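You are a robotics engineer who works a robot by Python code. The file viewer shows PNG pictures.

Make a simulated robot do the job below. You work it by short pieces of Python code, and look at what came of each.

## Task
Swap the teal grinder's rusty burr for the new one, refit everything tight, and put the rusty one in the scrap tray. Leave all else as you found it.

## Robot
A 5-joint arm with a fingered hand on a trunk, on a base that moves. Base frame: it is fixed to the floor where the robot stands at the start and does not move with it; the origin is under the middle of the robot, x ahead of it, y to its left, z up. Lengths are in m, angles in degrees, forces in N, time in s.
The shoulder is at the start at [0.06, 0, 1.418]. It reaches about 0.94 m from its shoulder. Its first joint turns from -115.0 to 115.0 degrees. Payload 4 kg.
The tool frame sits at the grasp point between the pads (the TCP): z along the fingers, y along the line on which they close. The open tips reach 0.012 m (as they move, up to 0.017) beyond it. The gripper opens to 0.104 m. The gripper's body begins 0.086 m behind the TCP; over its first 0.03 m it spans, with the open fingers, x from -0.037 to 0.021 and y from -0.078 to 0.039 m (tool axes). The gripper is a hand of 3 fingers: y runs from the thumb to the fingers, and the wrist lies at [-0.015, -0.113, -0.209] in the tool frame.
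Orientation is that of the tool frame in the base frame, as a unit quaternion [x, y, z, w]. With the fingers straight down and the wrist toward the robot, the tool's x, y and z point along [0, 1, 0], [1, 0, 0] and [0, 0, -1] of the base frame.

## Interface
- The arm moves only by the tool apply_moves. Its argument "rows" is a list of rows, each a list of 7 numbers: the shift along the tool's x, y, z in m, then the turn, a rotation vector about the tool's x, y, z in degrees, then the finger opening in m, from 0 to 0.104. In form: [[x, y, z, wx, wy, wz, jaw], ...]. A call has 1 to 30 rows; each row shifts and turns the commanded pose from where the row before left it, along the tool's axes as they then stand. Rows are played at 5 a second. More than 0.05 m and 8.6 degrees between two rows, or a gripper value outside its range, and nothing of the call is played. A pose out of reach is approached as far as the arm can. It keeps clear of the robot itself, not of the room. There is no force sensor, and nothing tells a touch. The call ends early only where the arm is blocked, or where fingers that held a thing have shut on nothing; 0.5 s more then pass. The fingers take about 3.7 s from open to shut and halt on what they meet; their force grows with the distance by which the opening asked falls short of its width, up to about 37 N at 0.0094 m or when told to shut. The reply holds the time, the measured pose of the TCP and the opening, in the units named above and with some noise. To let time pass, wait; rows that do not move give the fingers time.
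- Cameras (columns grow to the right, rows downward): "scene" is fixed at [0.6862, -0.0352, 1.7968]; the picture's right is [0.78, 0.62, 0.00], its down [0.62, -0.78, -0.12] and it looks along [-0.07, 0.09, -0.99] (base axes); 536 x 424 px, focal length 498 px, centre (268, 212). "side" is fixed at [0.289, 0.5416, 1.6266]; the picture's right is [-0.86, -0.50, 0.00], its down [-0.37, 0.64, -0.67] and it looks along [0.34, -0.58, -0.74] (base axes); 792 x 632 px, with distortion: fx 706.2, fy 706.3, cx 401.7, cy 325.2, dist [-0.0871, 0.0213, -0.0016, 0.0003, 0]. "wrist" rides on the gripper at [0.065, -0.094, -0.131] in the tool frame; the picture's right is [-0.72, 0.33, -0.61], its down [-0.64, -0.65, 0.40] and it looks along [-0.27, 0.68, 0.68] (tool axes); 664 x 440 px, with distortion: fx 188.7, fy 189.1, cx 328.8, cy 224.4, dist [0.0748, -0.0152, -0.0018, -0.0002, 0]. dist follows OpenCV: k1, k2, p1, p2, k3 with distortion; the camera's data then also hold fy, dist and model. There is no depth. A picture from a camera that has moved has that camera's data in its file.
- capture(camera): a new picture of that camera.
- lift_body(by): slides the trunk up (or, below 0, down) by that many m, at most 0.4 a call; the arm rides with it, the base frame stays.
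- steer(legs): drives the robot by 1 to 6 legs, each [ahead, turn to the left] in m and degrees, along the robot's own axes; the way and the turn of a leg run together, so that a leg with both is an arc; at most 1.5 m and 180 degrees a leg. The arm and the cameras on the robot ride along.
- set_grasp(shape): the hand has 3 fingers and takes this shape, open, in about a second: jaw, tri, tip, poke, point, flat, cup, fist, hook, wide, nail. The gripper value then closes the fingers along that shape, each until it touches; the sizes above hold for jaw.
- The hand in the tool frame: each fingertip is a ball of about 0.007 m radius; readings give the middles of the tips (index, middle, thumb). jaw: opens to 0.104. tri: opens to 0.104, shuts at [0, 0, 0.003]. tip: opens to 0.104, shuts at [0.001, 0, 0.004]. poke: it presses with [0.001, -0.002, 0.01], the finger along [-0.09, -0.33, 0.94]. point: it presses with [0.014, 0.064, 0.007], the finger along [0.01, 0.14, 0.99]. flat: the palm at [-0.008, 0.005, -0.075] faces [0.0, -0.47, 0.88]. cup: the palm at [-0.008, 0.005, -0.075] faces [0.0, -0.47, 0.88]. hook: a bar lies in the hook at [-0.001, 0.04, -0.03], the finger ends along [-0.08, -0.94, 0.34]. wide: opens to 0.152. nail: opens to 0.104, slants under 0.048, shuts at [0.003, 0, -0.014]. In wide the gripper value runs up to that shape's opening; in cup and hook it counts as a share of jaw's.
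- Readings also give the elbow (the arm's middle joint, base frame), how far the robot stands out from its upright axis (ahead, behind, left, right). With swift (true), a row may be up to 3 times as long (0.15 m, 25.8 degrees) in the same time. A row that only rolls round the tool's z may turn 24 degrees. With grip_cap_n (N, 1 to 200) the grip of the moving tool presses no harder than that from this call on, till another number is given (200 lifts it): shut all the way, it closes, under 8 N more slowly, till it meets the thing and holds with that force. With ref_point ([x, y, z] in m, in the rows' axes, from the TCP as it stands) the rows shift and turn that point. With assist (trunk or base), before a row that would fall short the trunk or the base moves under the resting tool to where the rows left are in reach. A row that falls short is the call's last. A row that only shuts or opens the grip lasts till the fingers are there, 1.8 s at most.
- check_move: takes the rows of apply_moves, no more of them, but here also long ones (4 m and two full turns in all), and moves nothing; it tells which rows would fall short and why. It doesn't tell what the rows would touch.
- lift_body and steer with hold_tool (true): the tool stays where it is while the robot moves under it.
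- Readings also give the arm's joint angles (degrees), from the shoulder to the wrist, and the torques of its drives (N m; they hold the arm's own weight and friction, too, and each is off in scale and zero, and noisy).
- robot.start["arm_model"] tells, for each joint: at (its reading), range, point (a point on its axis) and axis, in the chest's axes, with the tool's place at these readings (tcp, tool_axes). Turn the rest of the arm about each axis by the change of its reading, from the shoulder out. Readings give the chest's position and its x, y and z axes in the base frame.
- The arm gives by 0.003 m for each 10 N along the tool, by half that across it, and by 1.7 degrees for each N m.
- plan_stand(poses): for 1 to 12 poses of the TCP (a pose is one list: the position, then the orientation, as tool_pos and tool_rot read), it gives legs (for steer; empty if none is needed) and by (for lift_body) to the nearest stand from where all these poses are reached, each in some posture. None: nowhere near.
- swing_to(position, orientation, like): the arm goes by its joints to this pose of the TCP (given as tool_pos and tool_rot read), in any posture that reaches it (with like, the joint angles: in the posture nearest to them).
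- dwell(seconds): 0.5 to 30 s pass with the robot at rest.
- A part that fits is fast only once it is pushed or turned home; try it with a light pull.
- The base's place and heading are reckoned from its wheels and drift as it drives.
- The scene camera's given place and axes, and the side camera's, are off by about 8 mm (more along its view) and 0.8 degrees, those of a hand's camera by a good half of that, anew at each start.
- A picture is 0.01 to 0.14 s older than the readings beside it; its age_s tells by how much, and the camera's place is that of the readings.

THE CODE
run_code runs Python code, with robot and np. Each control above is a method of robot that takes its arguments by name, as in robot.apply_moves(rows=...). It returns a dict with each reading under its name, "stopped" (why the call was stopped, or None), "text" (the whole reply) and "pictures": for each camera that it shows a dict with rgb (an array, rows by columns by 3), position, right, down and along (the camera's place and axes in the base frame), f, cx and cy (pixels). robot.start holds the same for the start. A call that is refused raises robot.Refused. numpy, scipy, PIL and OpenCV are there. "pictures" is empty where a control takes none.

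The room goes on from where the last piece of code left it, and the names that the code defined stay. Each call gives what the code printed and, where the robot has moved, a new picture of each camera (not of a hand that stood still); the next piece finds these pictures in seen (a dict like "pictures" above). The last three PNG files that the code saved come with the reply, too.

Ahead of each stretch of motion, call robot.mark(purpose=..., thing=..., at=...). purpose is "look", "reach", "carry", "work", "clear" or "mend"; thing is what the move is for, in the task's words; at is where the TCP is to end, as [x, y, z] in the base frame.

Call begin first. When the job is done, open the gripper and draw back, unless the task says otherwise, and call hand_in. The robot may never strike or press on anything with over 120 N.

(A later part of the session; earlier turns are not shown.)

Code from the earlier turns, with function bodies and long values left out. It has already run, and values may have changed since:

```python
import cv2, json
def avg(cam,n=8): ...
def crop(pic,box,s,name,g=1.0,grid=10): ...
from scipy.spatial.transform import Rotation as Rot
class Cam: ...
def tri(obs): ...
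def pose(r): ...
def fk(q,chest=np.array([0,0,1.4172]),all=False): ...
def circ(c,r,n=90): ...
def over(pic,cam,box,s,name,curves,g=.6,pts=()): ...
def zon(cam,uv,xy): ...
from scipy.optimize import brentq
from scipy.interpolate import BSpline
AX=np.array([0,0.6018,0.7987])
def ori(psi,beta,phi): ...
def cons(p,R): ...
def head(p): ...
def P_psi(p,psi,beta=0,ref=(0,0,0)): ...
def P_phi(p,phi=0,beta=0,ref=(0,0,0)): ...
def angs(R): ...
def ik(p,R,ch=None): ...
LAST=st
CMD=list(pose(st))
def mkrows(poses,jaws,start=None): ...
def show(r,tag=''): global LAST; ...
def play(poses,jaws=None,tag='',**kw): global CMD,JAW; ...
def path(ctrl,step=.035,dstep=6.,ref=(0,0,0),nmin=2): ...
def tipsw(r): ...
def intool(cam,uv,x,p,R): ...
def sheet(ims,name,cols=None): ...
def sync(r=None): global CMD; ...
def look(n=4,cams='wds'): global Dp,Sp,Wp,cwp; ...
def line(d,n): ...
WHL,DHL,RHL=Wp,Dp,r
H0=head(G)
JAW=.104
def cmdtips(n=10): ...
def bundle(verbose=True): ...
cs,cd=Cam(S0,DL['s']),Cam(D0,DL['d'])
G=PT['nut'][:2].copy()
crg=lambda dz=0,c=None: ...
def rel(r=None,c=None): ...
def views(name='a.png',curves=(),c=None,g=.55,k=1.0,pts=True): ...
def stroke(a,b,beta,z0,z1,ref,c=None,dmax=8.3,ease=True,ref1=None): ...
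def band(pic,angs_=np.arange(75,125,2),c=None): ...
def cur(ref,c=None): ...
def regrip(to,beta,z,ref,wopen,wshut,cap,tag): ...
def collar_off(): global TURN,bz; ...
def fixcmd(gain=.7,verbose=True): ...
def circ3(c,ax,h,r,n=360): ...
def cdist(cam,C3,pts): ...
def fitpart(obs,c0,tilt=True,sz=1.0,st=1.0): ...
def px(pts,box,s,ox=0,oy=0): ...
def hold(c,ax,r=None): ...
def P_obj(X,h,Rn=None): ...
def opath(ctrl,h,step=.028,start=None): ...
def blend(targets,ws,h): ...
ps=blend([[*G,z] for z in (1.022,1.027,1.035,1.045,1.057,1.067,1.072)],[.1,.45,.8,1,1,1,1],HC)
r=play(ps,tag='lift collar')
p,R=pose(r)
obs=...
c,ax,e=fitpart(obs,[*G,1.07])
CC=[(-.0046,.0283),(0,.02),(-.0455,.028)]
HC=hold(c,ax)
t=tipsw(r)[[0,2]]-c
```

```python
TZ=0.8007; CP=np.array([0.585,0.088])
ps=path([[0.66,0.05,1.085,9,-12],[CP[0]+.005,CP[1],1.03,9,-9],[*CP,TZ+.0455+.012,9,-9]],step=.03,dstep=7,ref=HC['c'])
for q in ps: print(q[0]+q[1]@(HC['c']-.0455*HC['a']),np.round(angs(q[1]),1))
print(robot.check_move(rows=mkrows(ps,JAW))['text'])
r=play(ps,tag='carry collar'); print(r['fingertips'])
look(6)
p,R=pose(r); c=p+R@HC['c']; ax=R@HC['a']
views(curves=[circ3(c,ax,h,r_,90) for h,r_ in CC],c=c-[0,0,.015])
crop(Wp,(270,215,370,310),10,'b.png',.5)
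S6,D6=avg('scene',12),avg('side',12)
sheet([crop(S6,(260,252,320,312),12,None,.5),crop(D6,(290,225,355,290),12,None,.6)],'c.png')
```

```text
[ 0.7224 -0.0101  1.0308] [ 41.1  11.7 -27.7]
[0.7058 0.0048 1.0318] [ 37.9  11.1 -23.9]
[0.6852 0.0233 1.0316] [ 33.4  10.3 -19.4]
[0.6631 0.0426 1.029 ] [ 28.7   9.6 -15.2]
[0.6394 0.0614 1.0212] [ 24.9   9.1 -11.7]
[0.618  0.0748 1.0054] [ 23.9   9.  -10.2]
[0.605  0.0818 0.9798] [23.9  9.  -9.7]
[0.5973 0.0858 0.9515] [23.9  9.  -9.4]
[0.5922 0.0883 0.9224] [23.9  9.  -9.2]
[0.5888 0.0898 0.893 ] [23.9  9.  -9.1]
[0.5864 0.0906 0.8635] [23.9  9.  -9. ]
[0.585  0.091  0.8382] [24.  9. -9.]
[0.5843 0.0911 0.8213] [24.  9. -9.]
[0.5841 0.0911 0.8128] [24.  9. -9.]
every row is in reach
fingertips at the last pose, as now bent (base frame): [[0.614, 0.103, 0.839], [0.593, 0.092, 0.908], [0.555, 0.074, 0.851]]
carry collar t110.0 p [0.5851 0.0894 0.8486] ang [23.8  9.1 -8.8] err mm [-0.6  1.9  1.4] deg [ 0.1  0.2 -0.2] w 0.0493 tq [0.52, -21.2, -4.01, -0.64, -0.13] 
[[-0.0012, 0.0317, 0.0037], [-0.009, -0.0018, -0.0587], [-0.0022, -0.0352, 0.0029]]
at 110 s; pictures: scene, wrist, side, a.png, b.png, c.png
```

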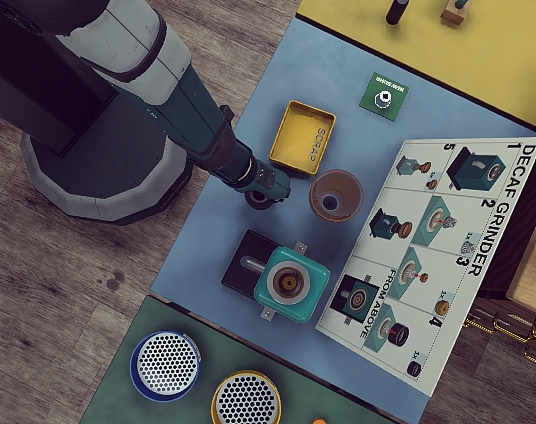

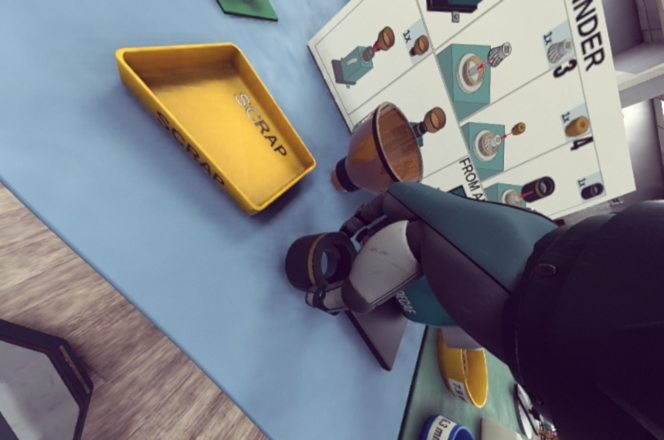

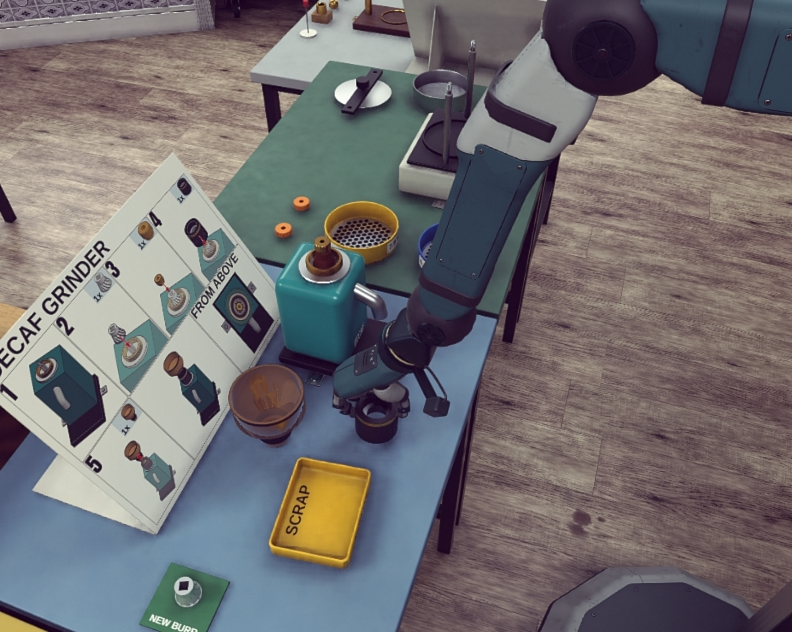

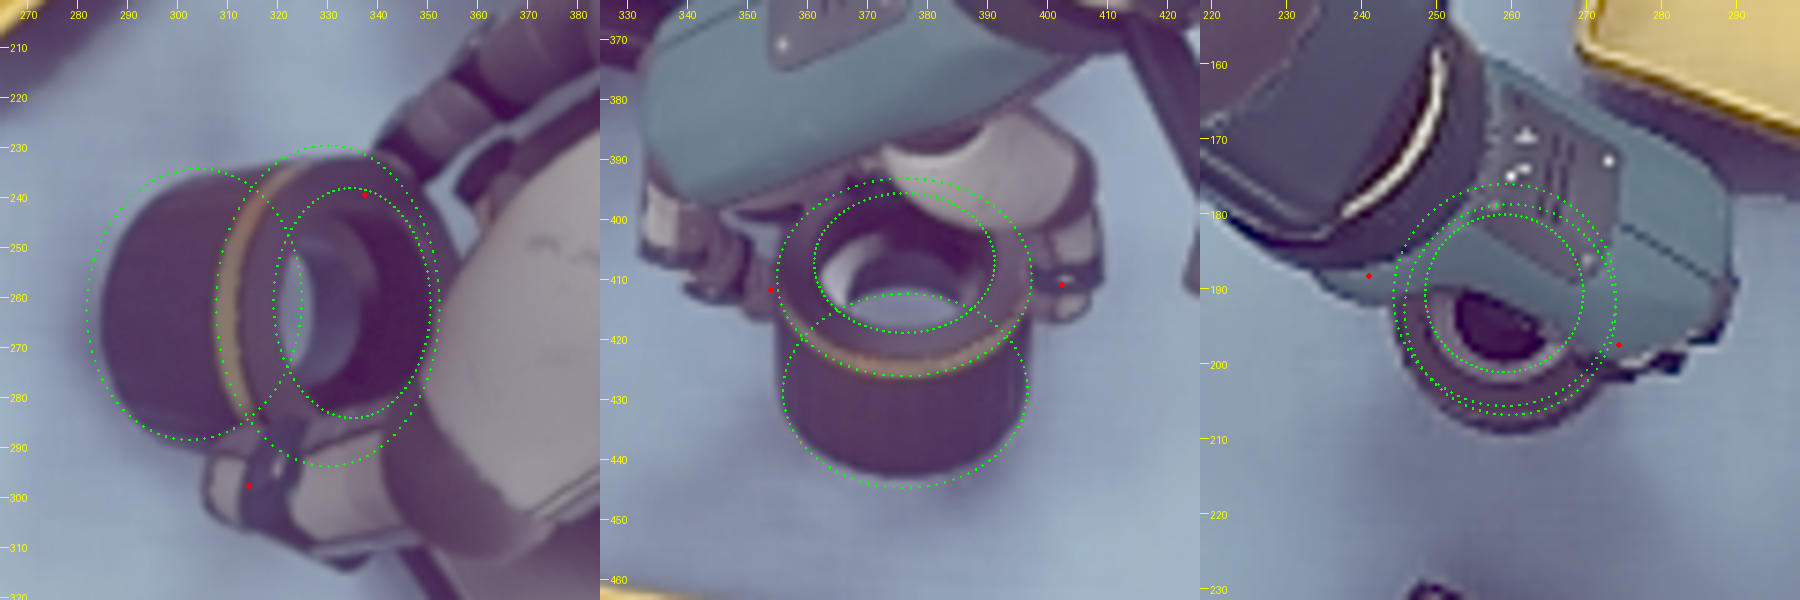

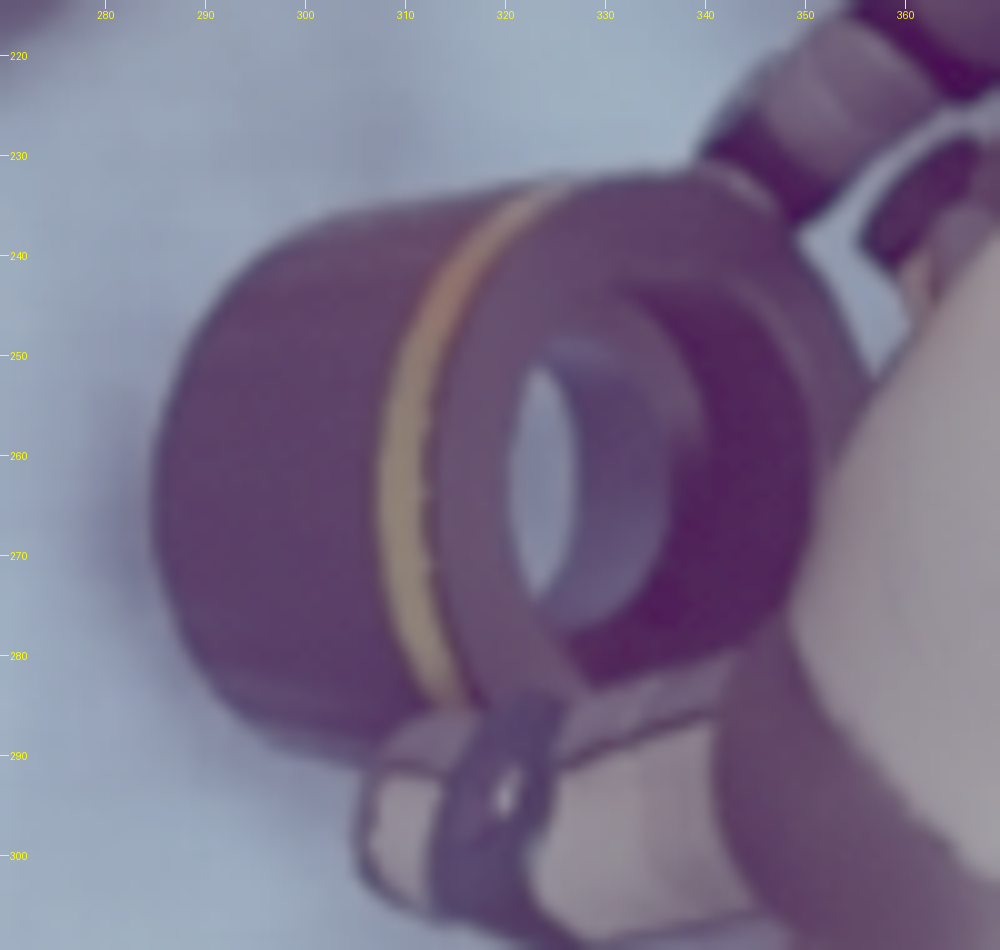

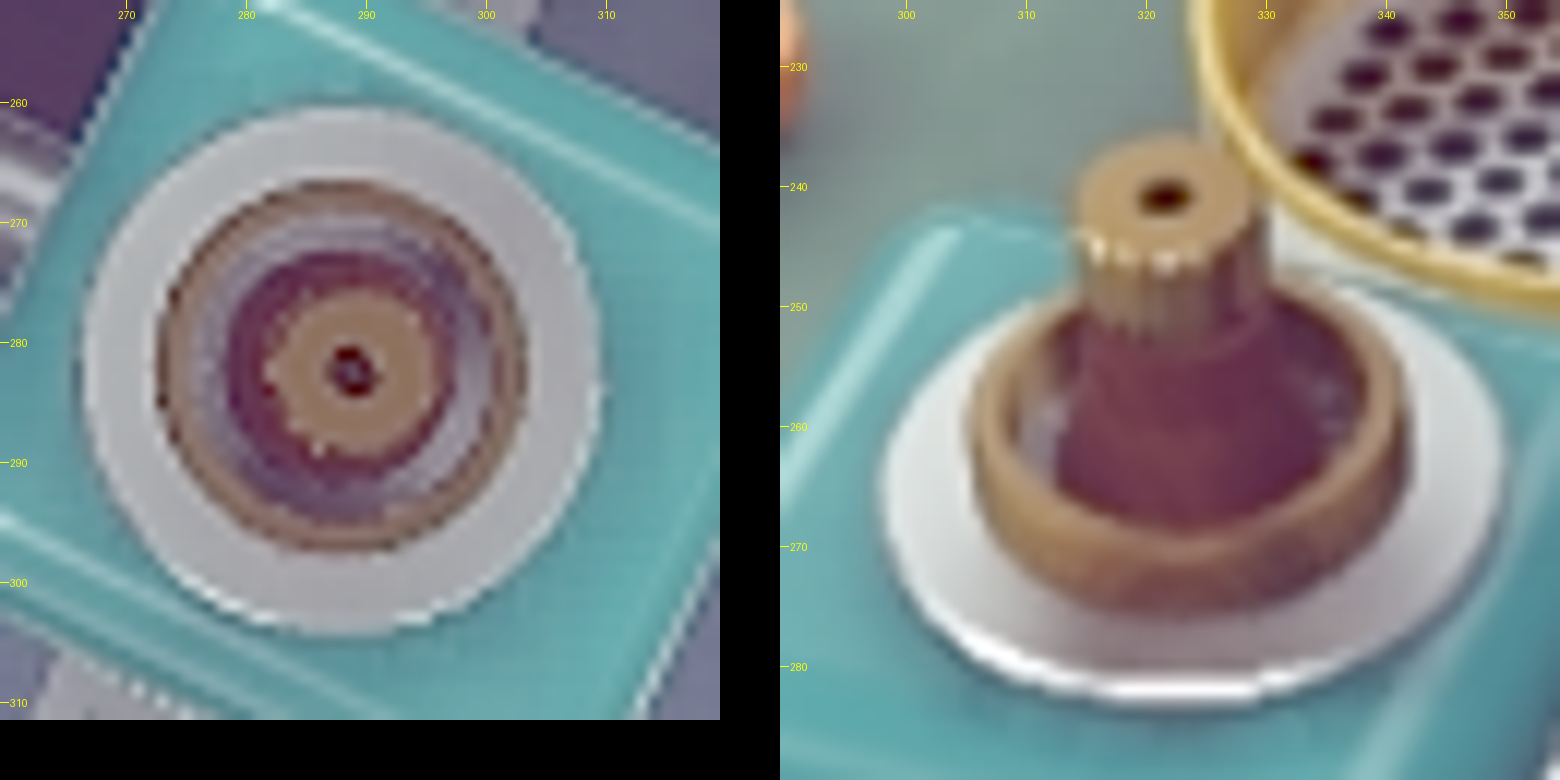

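```python
p0,R0=CMD
r=play([(p0-[0,0,d],R0) for d in (.005,.009,.0115,.013)],tag='set collar')
look(6)
for n,uv,rr in [('nut top front',(321.5,246.5),.0108),('nut bottom front',(322,253.7),.0108),('ring top front',(322.5,271),.0248),('ring bottom front',(323,276),.0248),('ring inner front',(322.5,268.8),.0212)]:
    d=cd.p[:2]-G; d/=np.linalg.norm(d); print(n,np.round(zon(cd,uv,G+d*rr),4))
print('nut r',zon(cd,(313.6,241.5),G),zon(cd,(329.8,240.5),G),'ring r',zon(cd,(305,259.5),G),zon(cd,(341.5,258),G))
views(curves=[circ([*CP,TZ],.028),circ([*CP,TZ+.041],.0283)],c=[*CP,TZ+.03])
```

```text
set collar t111.0 p [0.5851 0.0887 0.8361] ang [23.8  9.1 -8.8] err mm [-0.6  1.2  1.9] deg [ 0.1  0.2 -0.2] w 0.0493 tq [0.65, -20.72, -4.52, -0.63, -0.13] 
nut top front [1.01   0.0012]
nut bottom front [0.9973 0.0015]
ring top front [0.9792 0.0031]
ring bottom front [0.9699 0.0032]
ring inner front [0.9798 0.0029]
nut r (np.float64(1.0106264008265224), np.float64(0.010853923536410076)) (np.float64(1.0097543581651816), np.float64(0.010535965959068349)) ring r (np.float64(0.9808525341532773), np.float64(0.025068650247231324)) (np.float64(0.9772506248451852), np.float64(0.024194865710579765))
at 111 s; pictures: scene, wrist, side, a.png
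```

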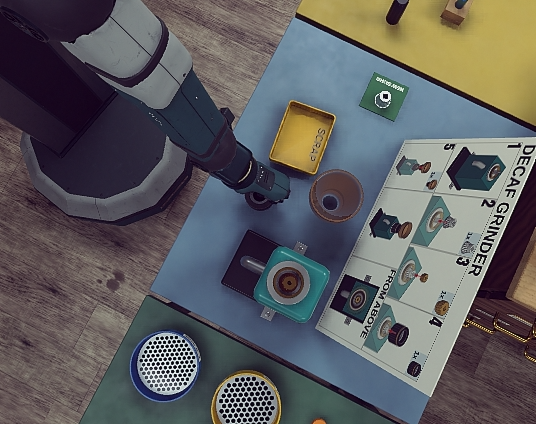

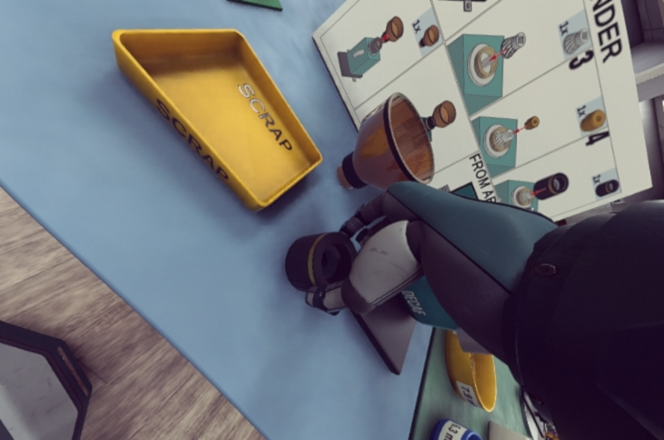

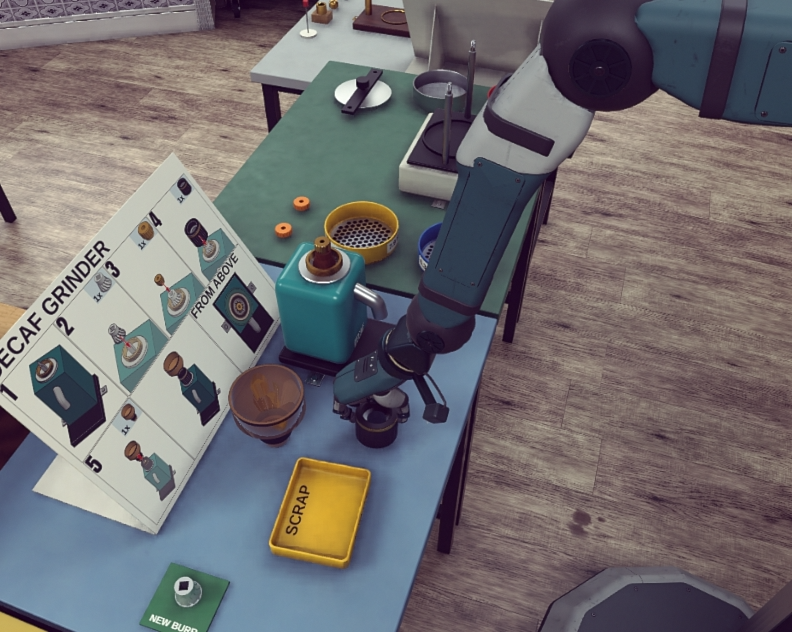

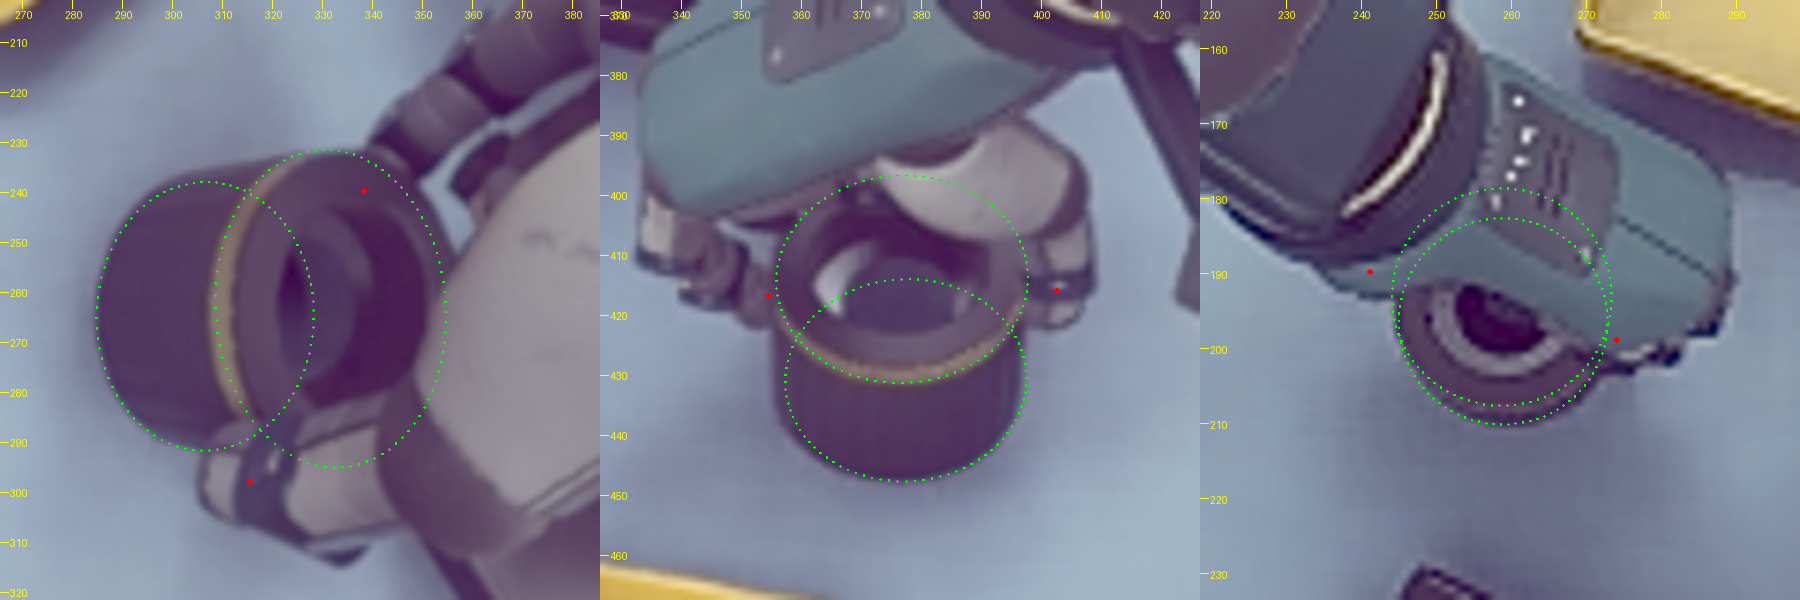

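```python
r=play(line([0,0,-.0022],2),tag='seat collar')
RCP=r
robot.mark(purpose='clear',thing='collar of the teal grinder',at=[*map(float,CP),0.88])
r=play([CMD],.070,'open'); fixcmd()
look(6); WCO,RCO=Wp,r
BN=4; REFN=np.array([0.0005,-0.0003,0.0036]); ZN=1.0052
phn=angs(P_psi([*G,1.0],H0-45,BN,REFN)[1])[2]
robot.mark(purpose='reach',thing='burr nut of the teal grinder',at=[float(G[0]),float(G[1]),1.008])
ps=path([[*CP,0.94,9,-9],[0.625,0.06,1.045,7,8],[G[0]-.003,G[1],1.055,BN,phn-3],[*G,1.018,BN,phn]],step=.038,dstep=7.8,ref=REFN)
for q in ps: print(q[0],np.round(angs(q[1]),1),q[0]+q[1]@[0,.045,.0])
print(robot.check_move(rows=mkrows(ps,JAW))['text'])
r=play(ps,np.r_[[.07]*4,np.linspace(.07,.040,len(ps)-7),[.040]*3],'hover nut'); print(r['fingertips']); rel(); fixcmd()
look(8); 
nrg=lambda dz=0:[circ([*G,1.0102+dz],.0108,40),circ([*G,.979],.0248)]
views(curves=nrg(),k=.8)
WN0,DN0,SN0,RN0=Wp,Dp,Sp,r
```

```text
seat collar t111.7 p [0.5856 0.0896 0.8342] ang [23.8  9.1 -8.8] err mm [-0.1  2.1  2.2] deg [ 0.1  0.2 -0.2] w 0.0493 tq [1.43, -20.0, -3.93, -0.31, -0.19] 
open t113.0 p [0.5862 0.0893 0.8333] ang [23.8  9.1 -8.8] err mm [0.5 1.8 1.3] deg [ 0.1  0.2 -0.2] w 0.0722 tq [0.45, -19.95, -3.91, -0.39, -0.11] 
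   cmd drift mm [0.4 1.2 0.9]
[0.586  0.0883 0.8476] [24.  9. -9.] [0.6267 0.1063 0.8406]
[0.5868 0.0877 0.8776] [23.3  9.  -8.6] [0.6277 0.1052 0.8706]
[0.5894 0.0858 0.9149] [21.1  8.8 -7.5] [0.6308 0.1018 0.908 ]
[0.5943 0.0822 0.9519] [16.9  8.6 -5.4] [0.6369 0.0951 0.9452]
[0.6017 0.0767 0.9838] [10.5  8.2 -2.3] [0.6455 0.0848 0.9774]
[0.6095 0.0709 1.0047] [4.  7.8 1. ] [0.654  0.074  0.9986]
[0.6183 0.0642 1.0204] [-2.5  7.4  4.3] [0.6629 0.0623 1.0145]
[0.6284 0.0566 1.0324] [-8.9  7.   7.8] [0.6725 0.0497 1.0269]
[0.6397 0.048  1.0415] [-15.3   6.6  11.4] [0.6828 0.0363 1.0363]
[0.6525 0.0383 1.0481] [-21.5   6.2  15.3] [0.6941 0.0219 1.0432]
[0.6669 0.0274 1.0521] [-27.5   5.7  19.5] [0.7066 0.0067 1.0476]
[0.683  0.0151 1.0536] [-33.2   5.2  24.1] [ 0.7205 -0.0095  1.0495]
[0.7003 0.0023 1.0519] [-38.6   4.7  29.1] [ 0.7353 -0.0257  1.0482]
[ 0.7152 -0.0085  1.0446] [-42.9   4.3  33.8] [ 0.7481 -0.039   1.0413]
[ 0.7241 -0.0143  1.0309] [-45.4   4.   37.1] [ 0.7556 -0.0463  1.0278]
[ 0.726  -0.0152  1.0205] [-46.2   4.   38.3] [ 0.7571 -0.0476  1.0173]
every row is in reach
fingertips at the last pose, as now bent (base frame): [[0.757, -0.046, 1.013], [0.698, -0.041, 1.052], [0.697, 0.017, 1.021]]
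hover nut t116.6 p [ 0.7243 -0.0144  1.0185] ang [-46.5   4.4  38.6] err mm [-1.7  0.8 -2. ] deg [ 0.5  0.  -0.3] w 0.0415 tq [0.93, -20.52, -4.97, -0.81, -0.18] 
[[0.0002, 0.0268, 0.0037], [-0.0087, -0.0035, -0.0469], [0.0004, -0.0278, 0.0032]]
   index [ 0.0167 -0.0189  1.0137] thumb [-0.0208  0.0205  1.0184] mid [-0.0021  0.0008  1.016 ] rad [0.0252 0.0292]
   cmd drift mm [-0.6 -1.3 -1.2]
at 117 s; pictures: scene, wrist, side, a.png
```

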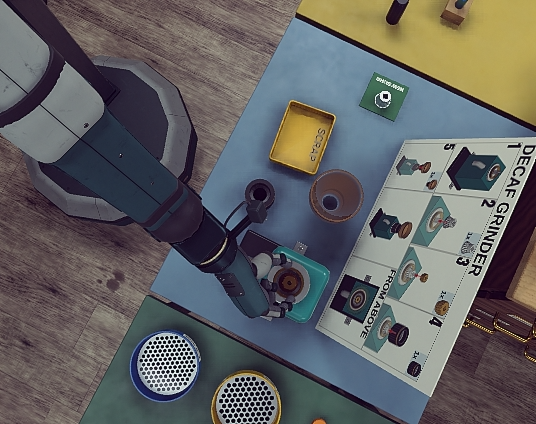

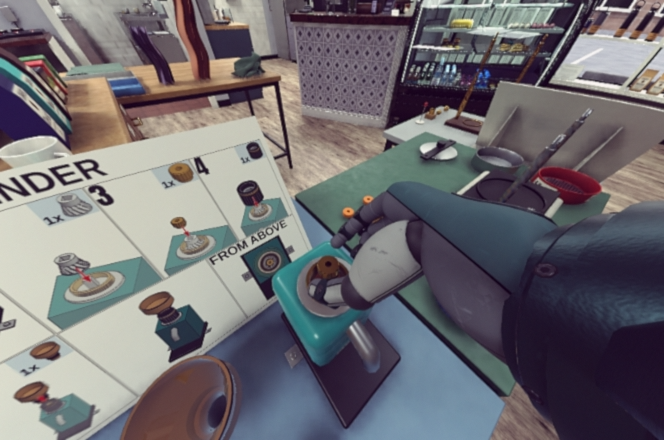

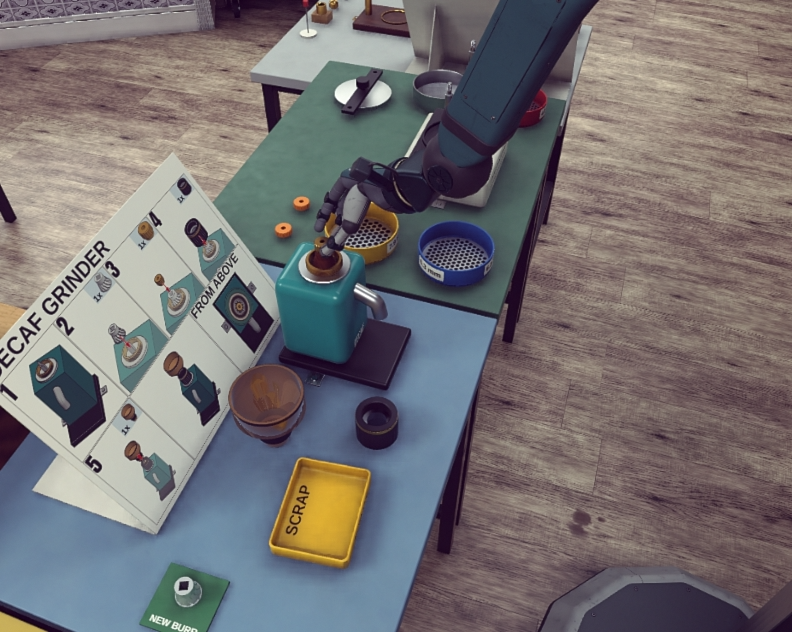

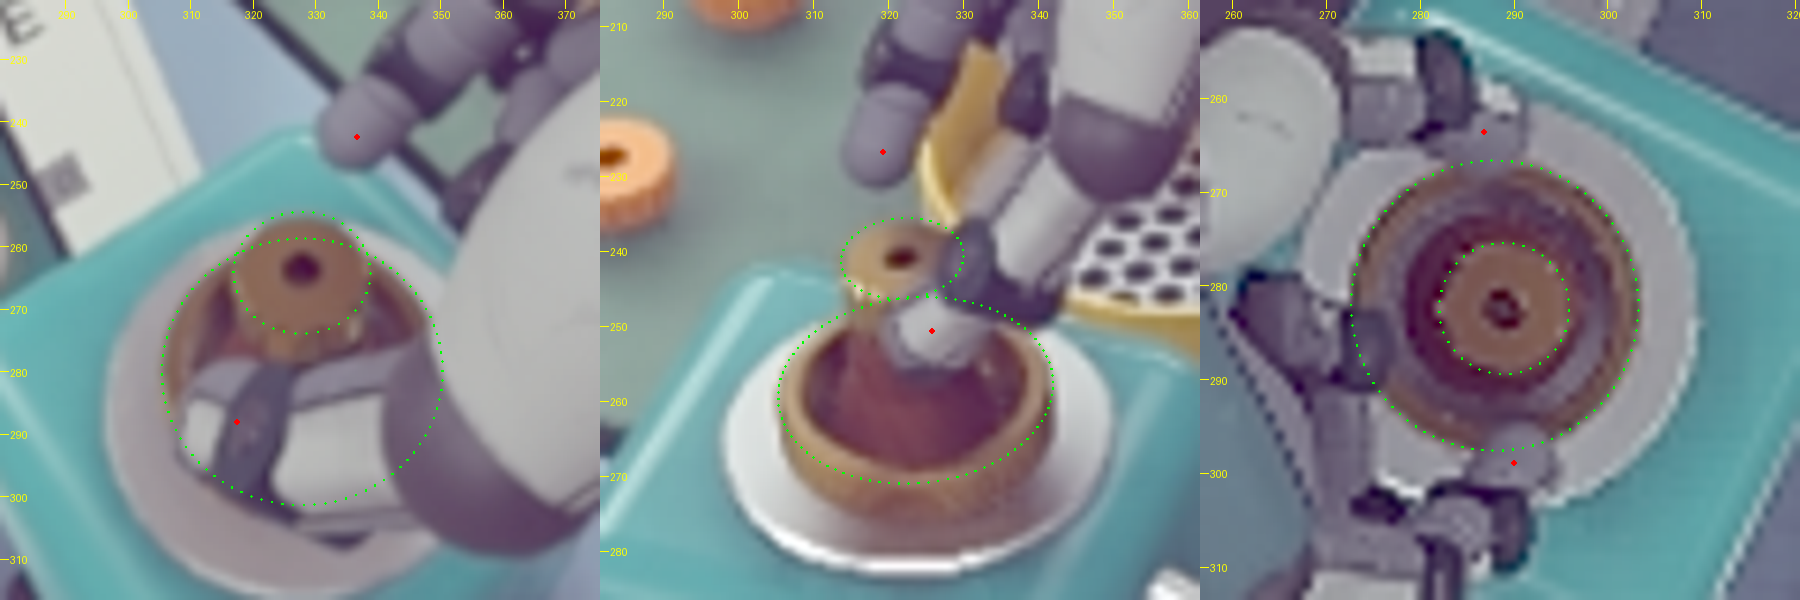

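```python
ps=[P_psi([*G,z],H0-45,BN,REFN) for z in (1.012,1.0075,ZN)]
r=play(ps,[.038,.034,.034],'down'); print(r['fingertips']); rel()
r=play([CMD],0.010,'grip',grip_cap_n=22); print(r['fingertips']); rel()
look(8); views('b.png',curves=nrg(),k=.6); WN1,DN1,SN1=Wp,Dp,Sp
robot.mark(purpose='work',thing='burr nut of the teal grinder',at=[float(G[0]),float(G[1]),1.008])
t=tipsw(r)[[0,2]].mean(0)
if np.linalg.norm(t[:2]-G)<.003 and abs(t[2]-ZN)<.0028 and r['width']>.013:
    r=play(stroke(-45,-10,BN,ZN,ZN+.0005,REFN),tag='nut turn'); print(r['fingertips']); rel()
    look(8); views(curves=nrg(),k=.6)
```

```text
down t117.7 p [ 0.7259 -0.016   1.0067] ang [-46.5   4.3  38.4] err mm [-0.1 -0.8 -1. ] deg [ 0.3  0.2 -0.3] w 0.0305 tq [0.6, -21.12, -5.21, -0.72, -0.17] 
[[0.0, 0.0245, 0.0045], [-0.0087, -0.0035, -0.0469], [0.0, -0.0247, 0.0033]]
   index [ 0.0169 -0.0186  1.0013] thumb [-0.0173  0.0165  1.006 ] mid [-0.0002 -0.001   1.0037] rad [0.0251 0.0239]
grip t119.0 p [ 0.7239 -0.0154  1.0081] ang [-46.7   4.5  38.4] err mm [-2.1 -0.2  0.4] deg [ 0.5  0.3 -0.5] w 0.0245 tq [-0.36, -21.28, -6.3, -1.03, -0.15] 
[[0.013, 0.0122, 0.0028], [-0.0092, -0.0045, -0.0525], [-0.0026, -0.0132, 0.0011]]
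   index [ 0.0136 -0.0034  1.013 ] thumb [-0.0139  0.0064  1.0067] mid [-0.0001  0.0015  1.0098] rad [0.014  0.0153]
at 119 s; pictures: scene, wrist, side, b.png
```

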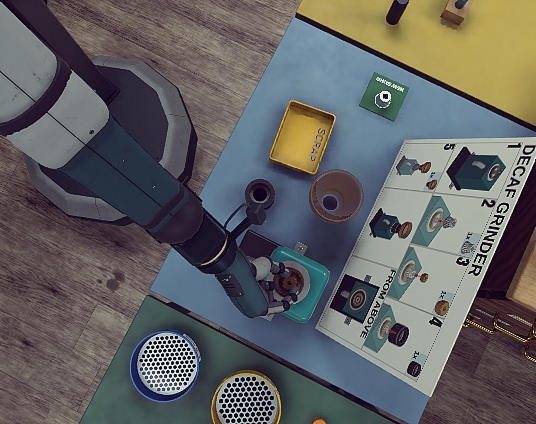

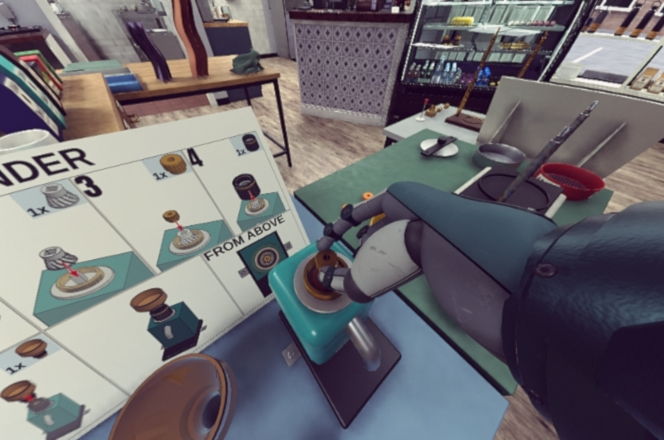

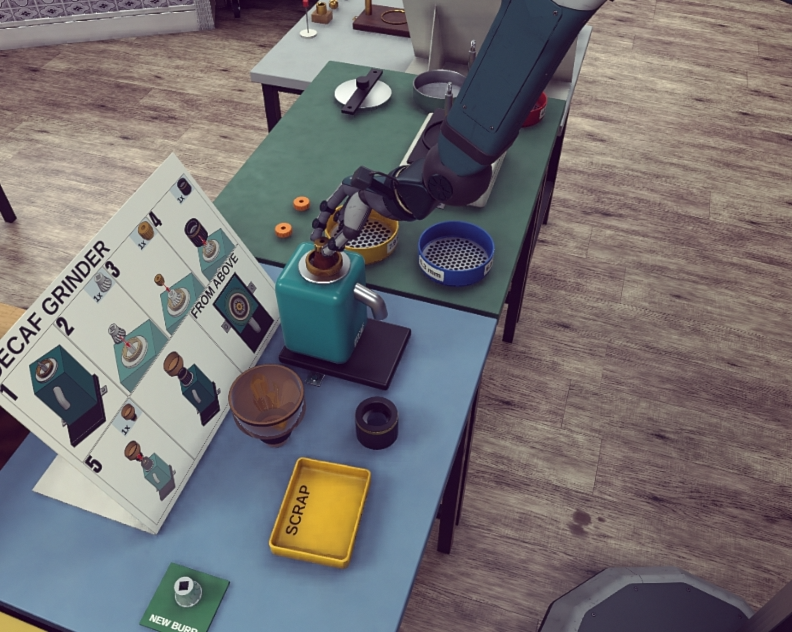

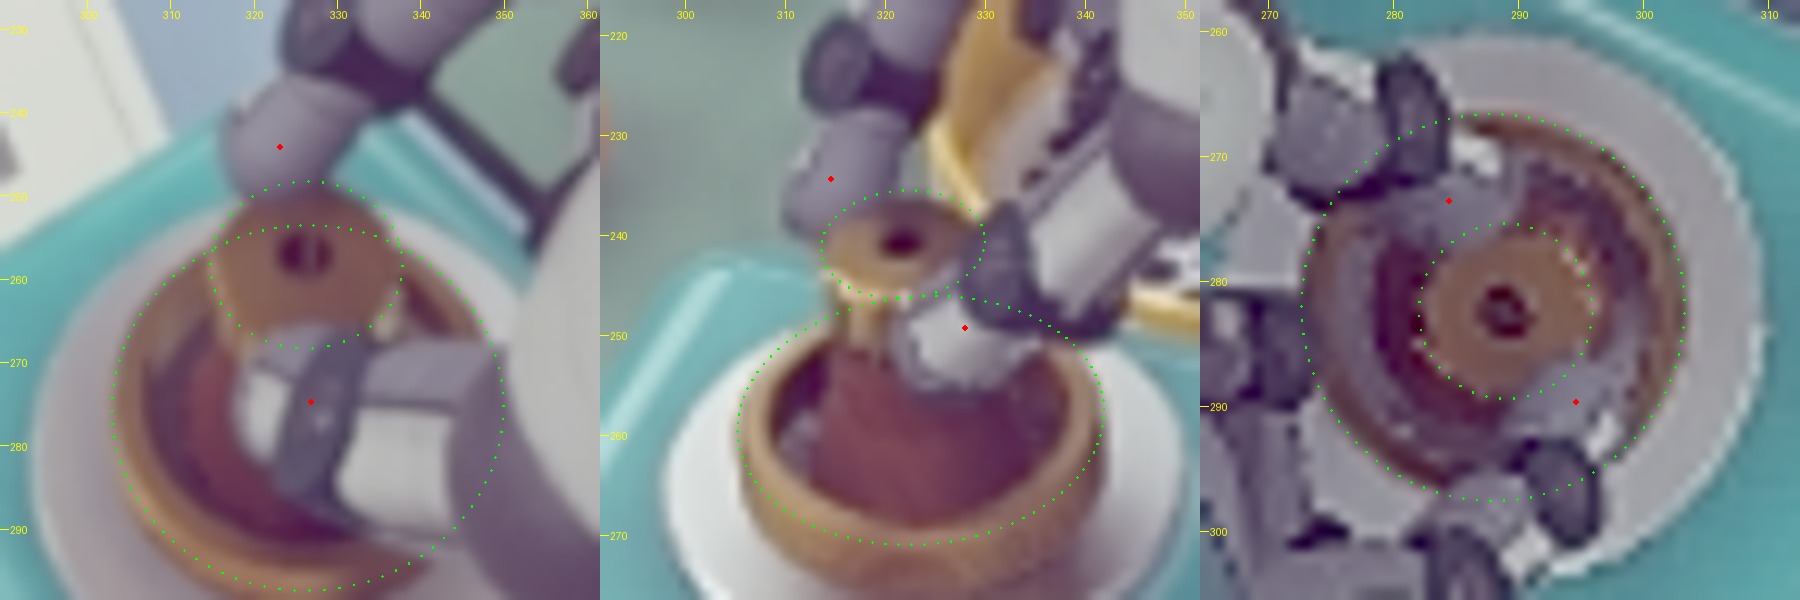

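```python
robot.mark(purpose='mend',thing='burr nut of the teal grinder',at=[float(G[0]),float(G[1]),1.008])
NA0=-38
r=play([CMD]+stroke(-45,NA0,BN,ZN,ZN+.0005,REFN),.034,'reopen'); print(r['fingertips']); rel(); fixcmd()
r=play([CMD],0.012,'grip',grip_cap_n=9); print(r['fingertips']); rel()
look(8); views(curves=nrg(),k=.6)
```

```text
reopen t120.8 p [ 0.7259 -0.0138  1.0077] ang [-39.5   4.2  29.1] err mm [-0.7  1.3 -0.9] deg [ 0.4 -0.1 -0.4] w 0.0317 tq [0.23, -20.79, -5.71, -0.73, -0.12] 
[[0.0003, 0.0239, 0.0036], [-0.0085, -0.0035, -0.0481], [-0.0006, -0.0246, 0.0027]]
   index [ 0.0178 -0.0142  1.003 ] thumb [-0.0203  0.0156  1.0069] mid [-0.0012  0.0007  1.0049] rad [0.0228 0.0256]
   cmd drift mm [-0.1 -0.3 -0.6]
grip t122.1 p [ 0.7262 -0.0139  1.0072] ang [-39.5   4.2  29.1] err mm [-0.4  1.4 -0.9] deg [ 0.4 -0.1 -0.4] w 0.0164 tq [0.54, -21.77, -5.44, -0.79, -0.14] 
[[0.0015, 0.014, 0.0039], [-0.0087, -0.004, -0.0522], [-0.0002, -0.0158, 0.0023]]
   index [ 0.0112 -0.0071  1.0035] thumb [-0.0131  0.01    1.0063] mid [-0.0009  0.0014  1.0049] rad [0.0133 0.0165]
at 122 s; pictures: scene, wrist, side, a.png
```

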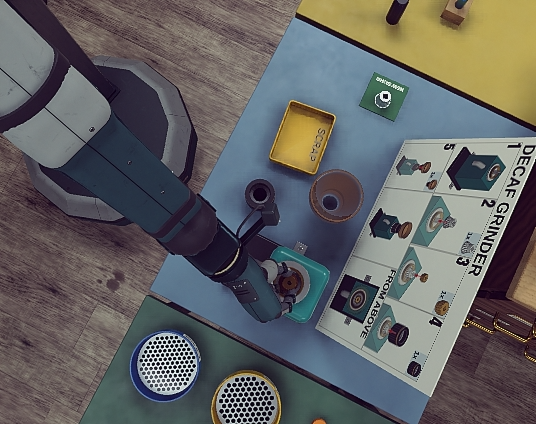

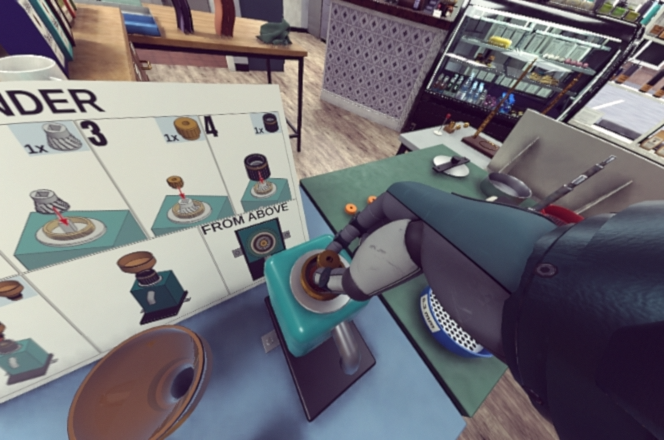

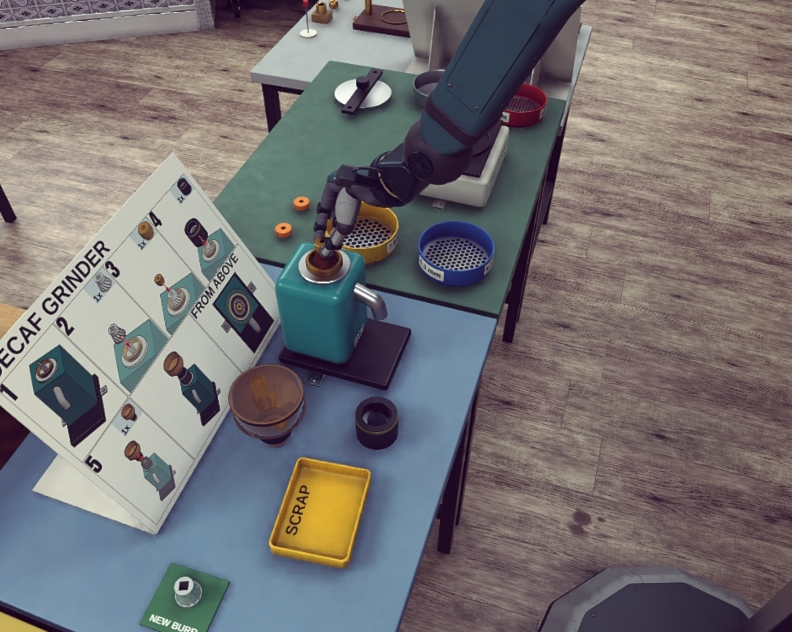

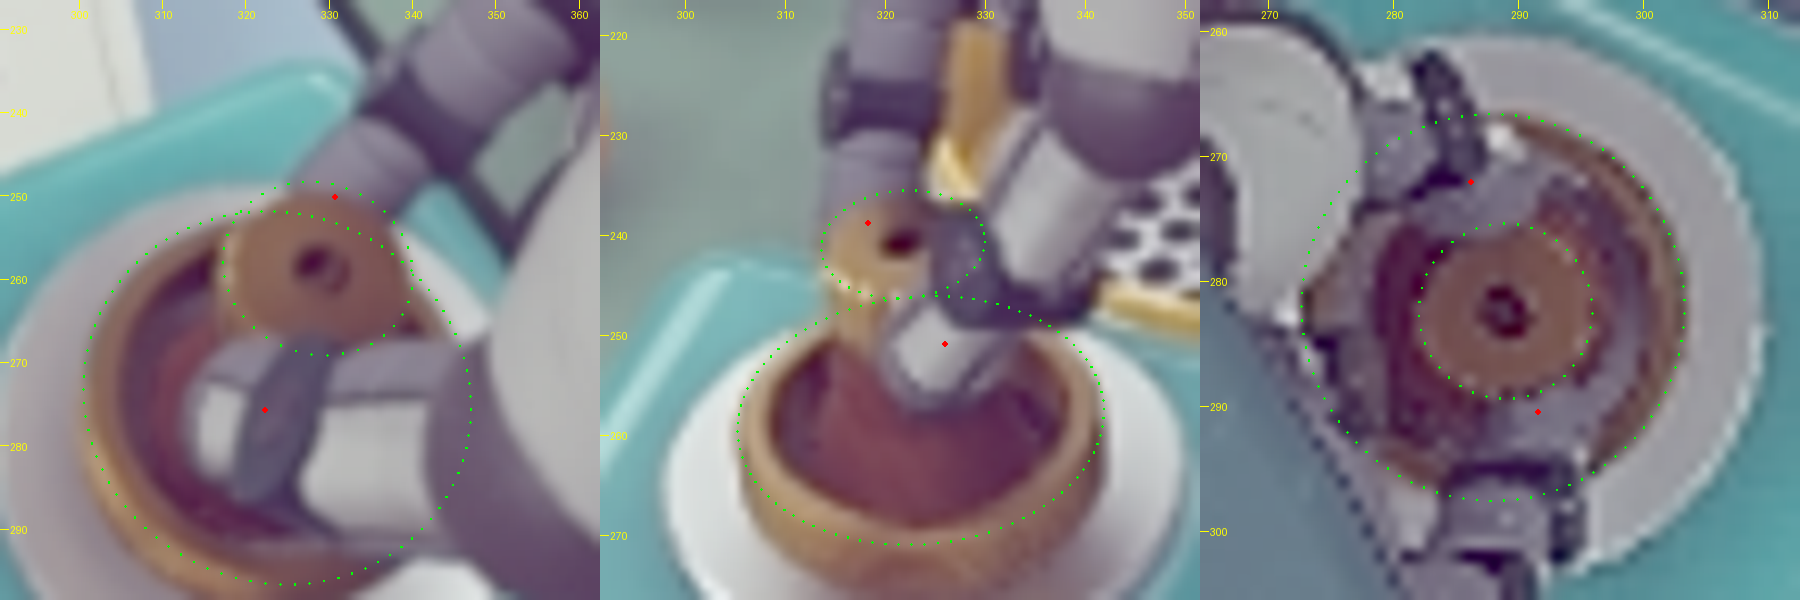

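```python
robot.mark(purpose='work',thing='burr nut of the teal grinder',at=[float(G[0]),float(G[1]),1.008])
r=play(stroke(NA0,5,BN,ZN+.0005,ZN+.001,REFN),tag='nut turn'); print(r['fingertips']); rel()
look(8); views(curves=nrg(),k=.6)
def holez(pic):
    im=pic['rgb'].astype(float); g=im[...,0]+im[...,1]; 
    sub=g[233:245,318:326]; v,u=np.unravel_index(np.argmin(cv2.GaussianBlur(sub,(3,3),0)[2:-1]),sub[2:-1].shape); u+=318;v+=235
    sub=g[v-2:v+3,u-3:u+4]; w=np.clip(np.percentile(sub,70)-sub,0,None); yy,xx=np.mgrid[v-2:v+3,u-3:u+4]
    uv=((w*xx).sum()/w.sum(),(w*yy).sum()/w.sum()); return np.round(uv,2),round(zon(cd,uv,G)[0],5)
print(holez(D6),holez(DHL),holez(DN0),holez(Dp))
```

```text
nut turn t124.2 p [ 0.729  -0.0134  1.0084] ang [ 3.4  4.2 -3.8] err mm [ 0.8 -0.1 -1.4] deg [ 0.2  0.2 -0.4] w 0.0158 tq [-0.06, -23.94, -7.36, -0.87, -0.07] 
[[0.0007, 0.0129, 0.0048], [-0.0081, -0.0028, -0.0579], [0.0016, -0.0162, 0.0027]]
   index [0.0139 0.0008 1.0026] thumb [-0.015   0.0001  1.0068] mid [-0.0006  0.0004  1.0047] rad [0.0139 0.015 ]
(array([321.66, 240.93]), np.float64(1.01018)) (array([317.42, 234.34]), np.float64(1.02219)) (array([322.28, 240.74]), np.float64(1.01041)) (array([321.63, 240.96]), np.float64(1.01013))
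at 124 s; pictures: scene, wrist, side, a.png
```

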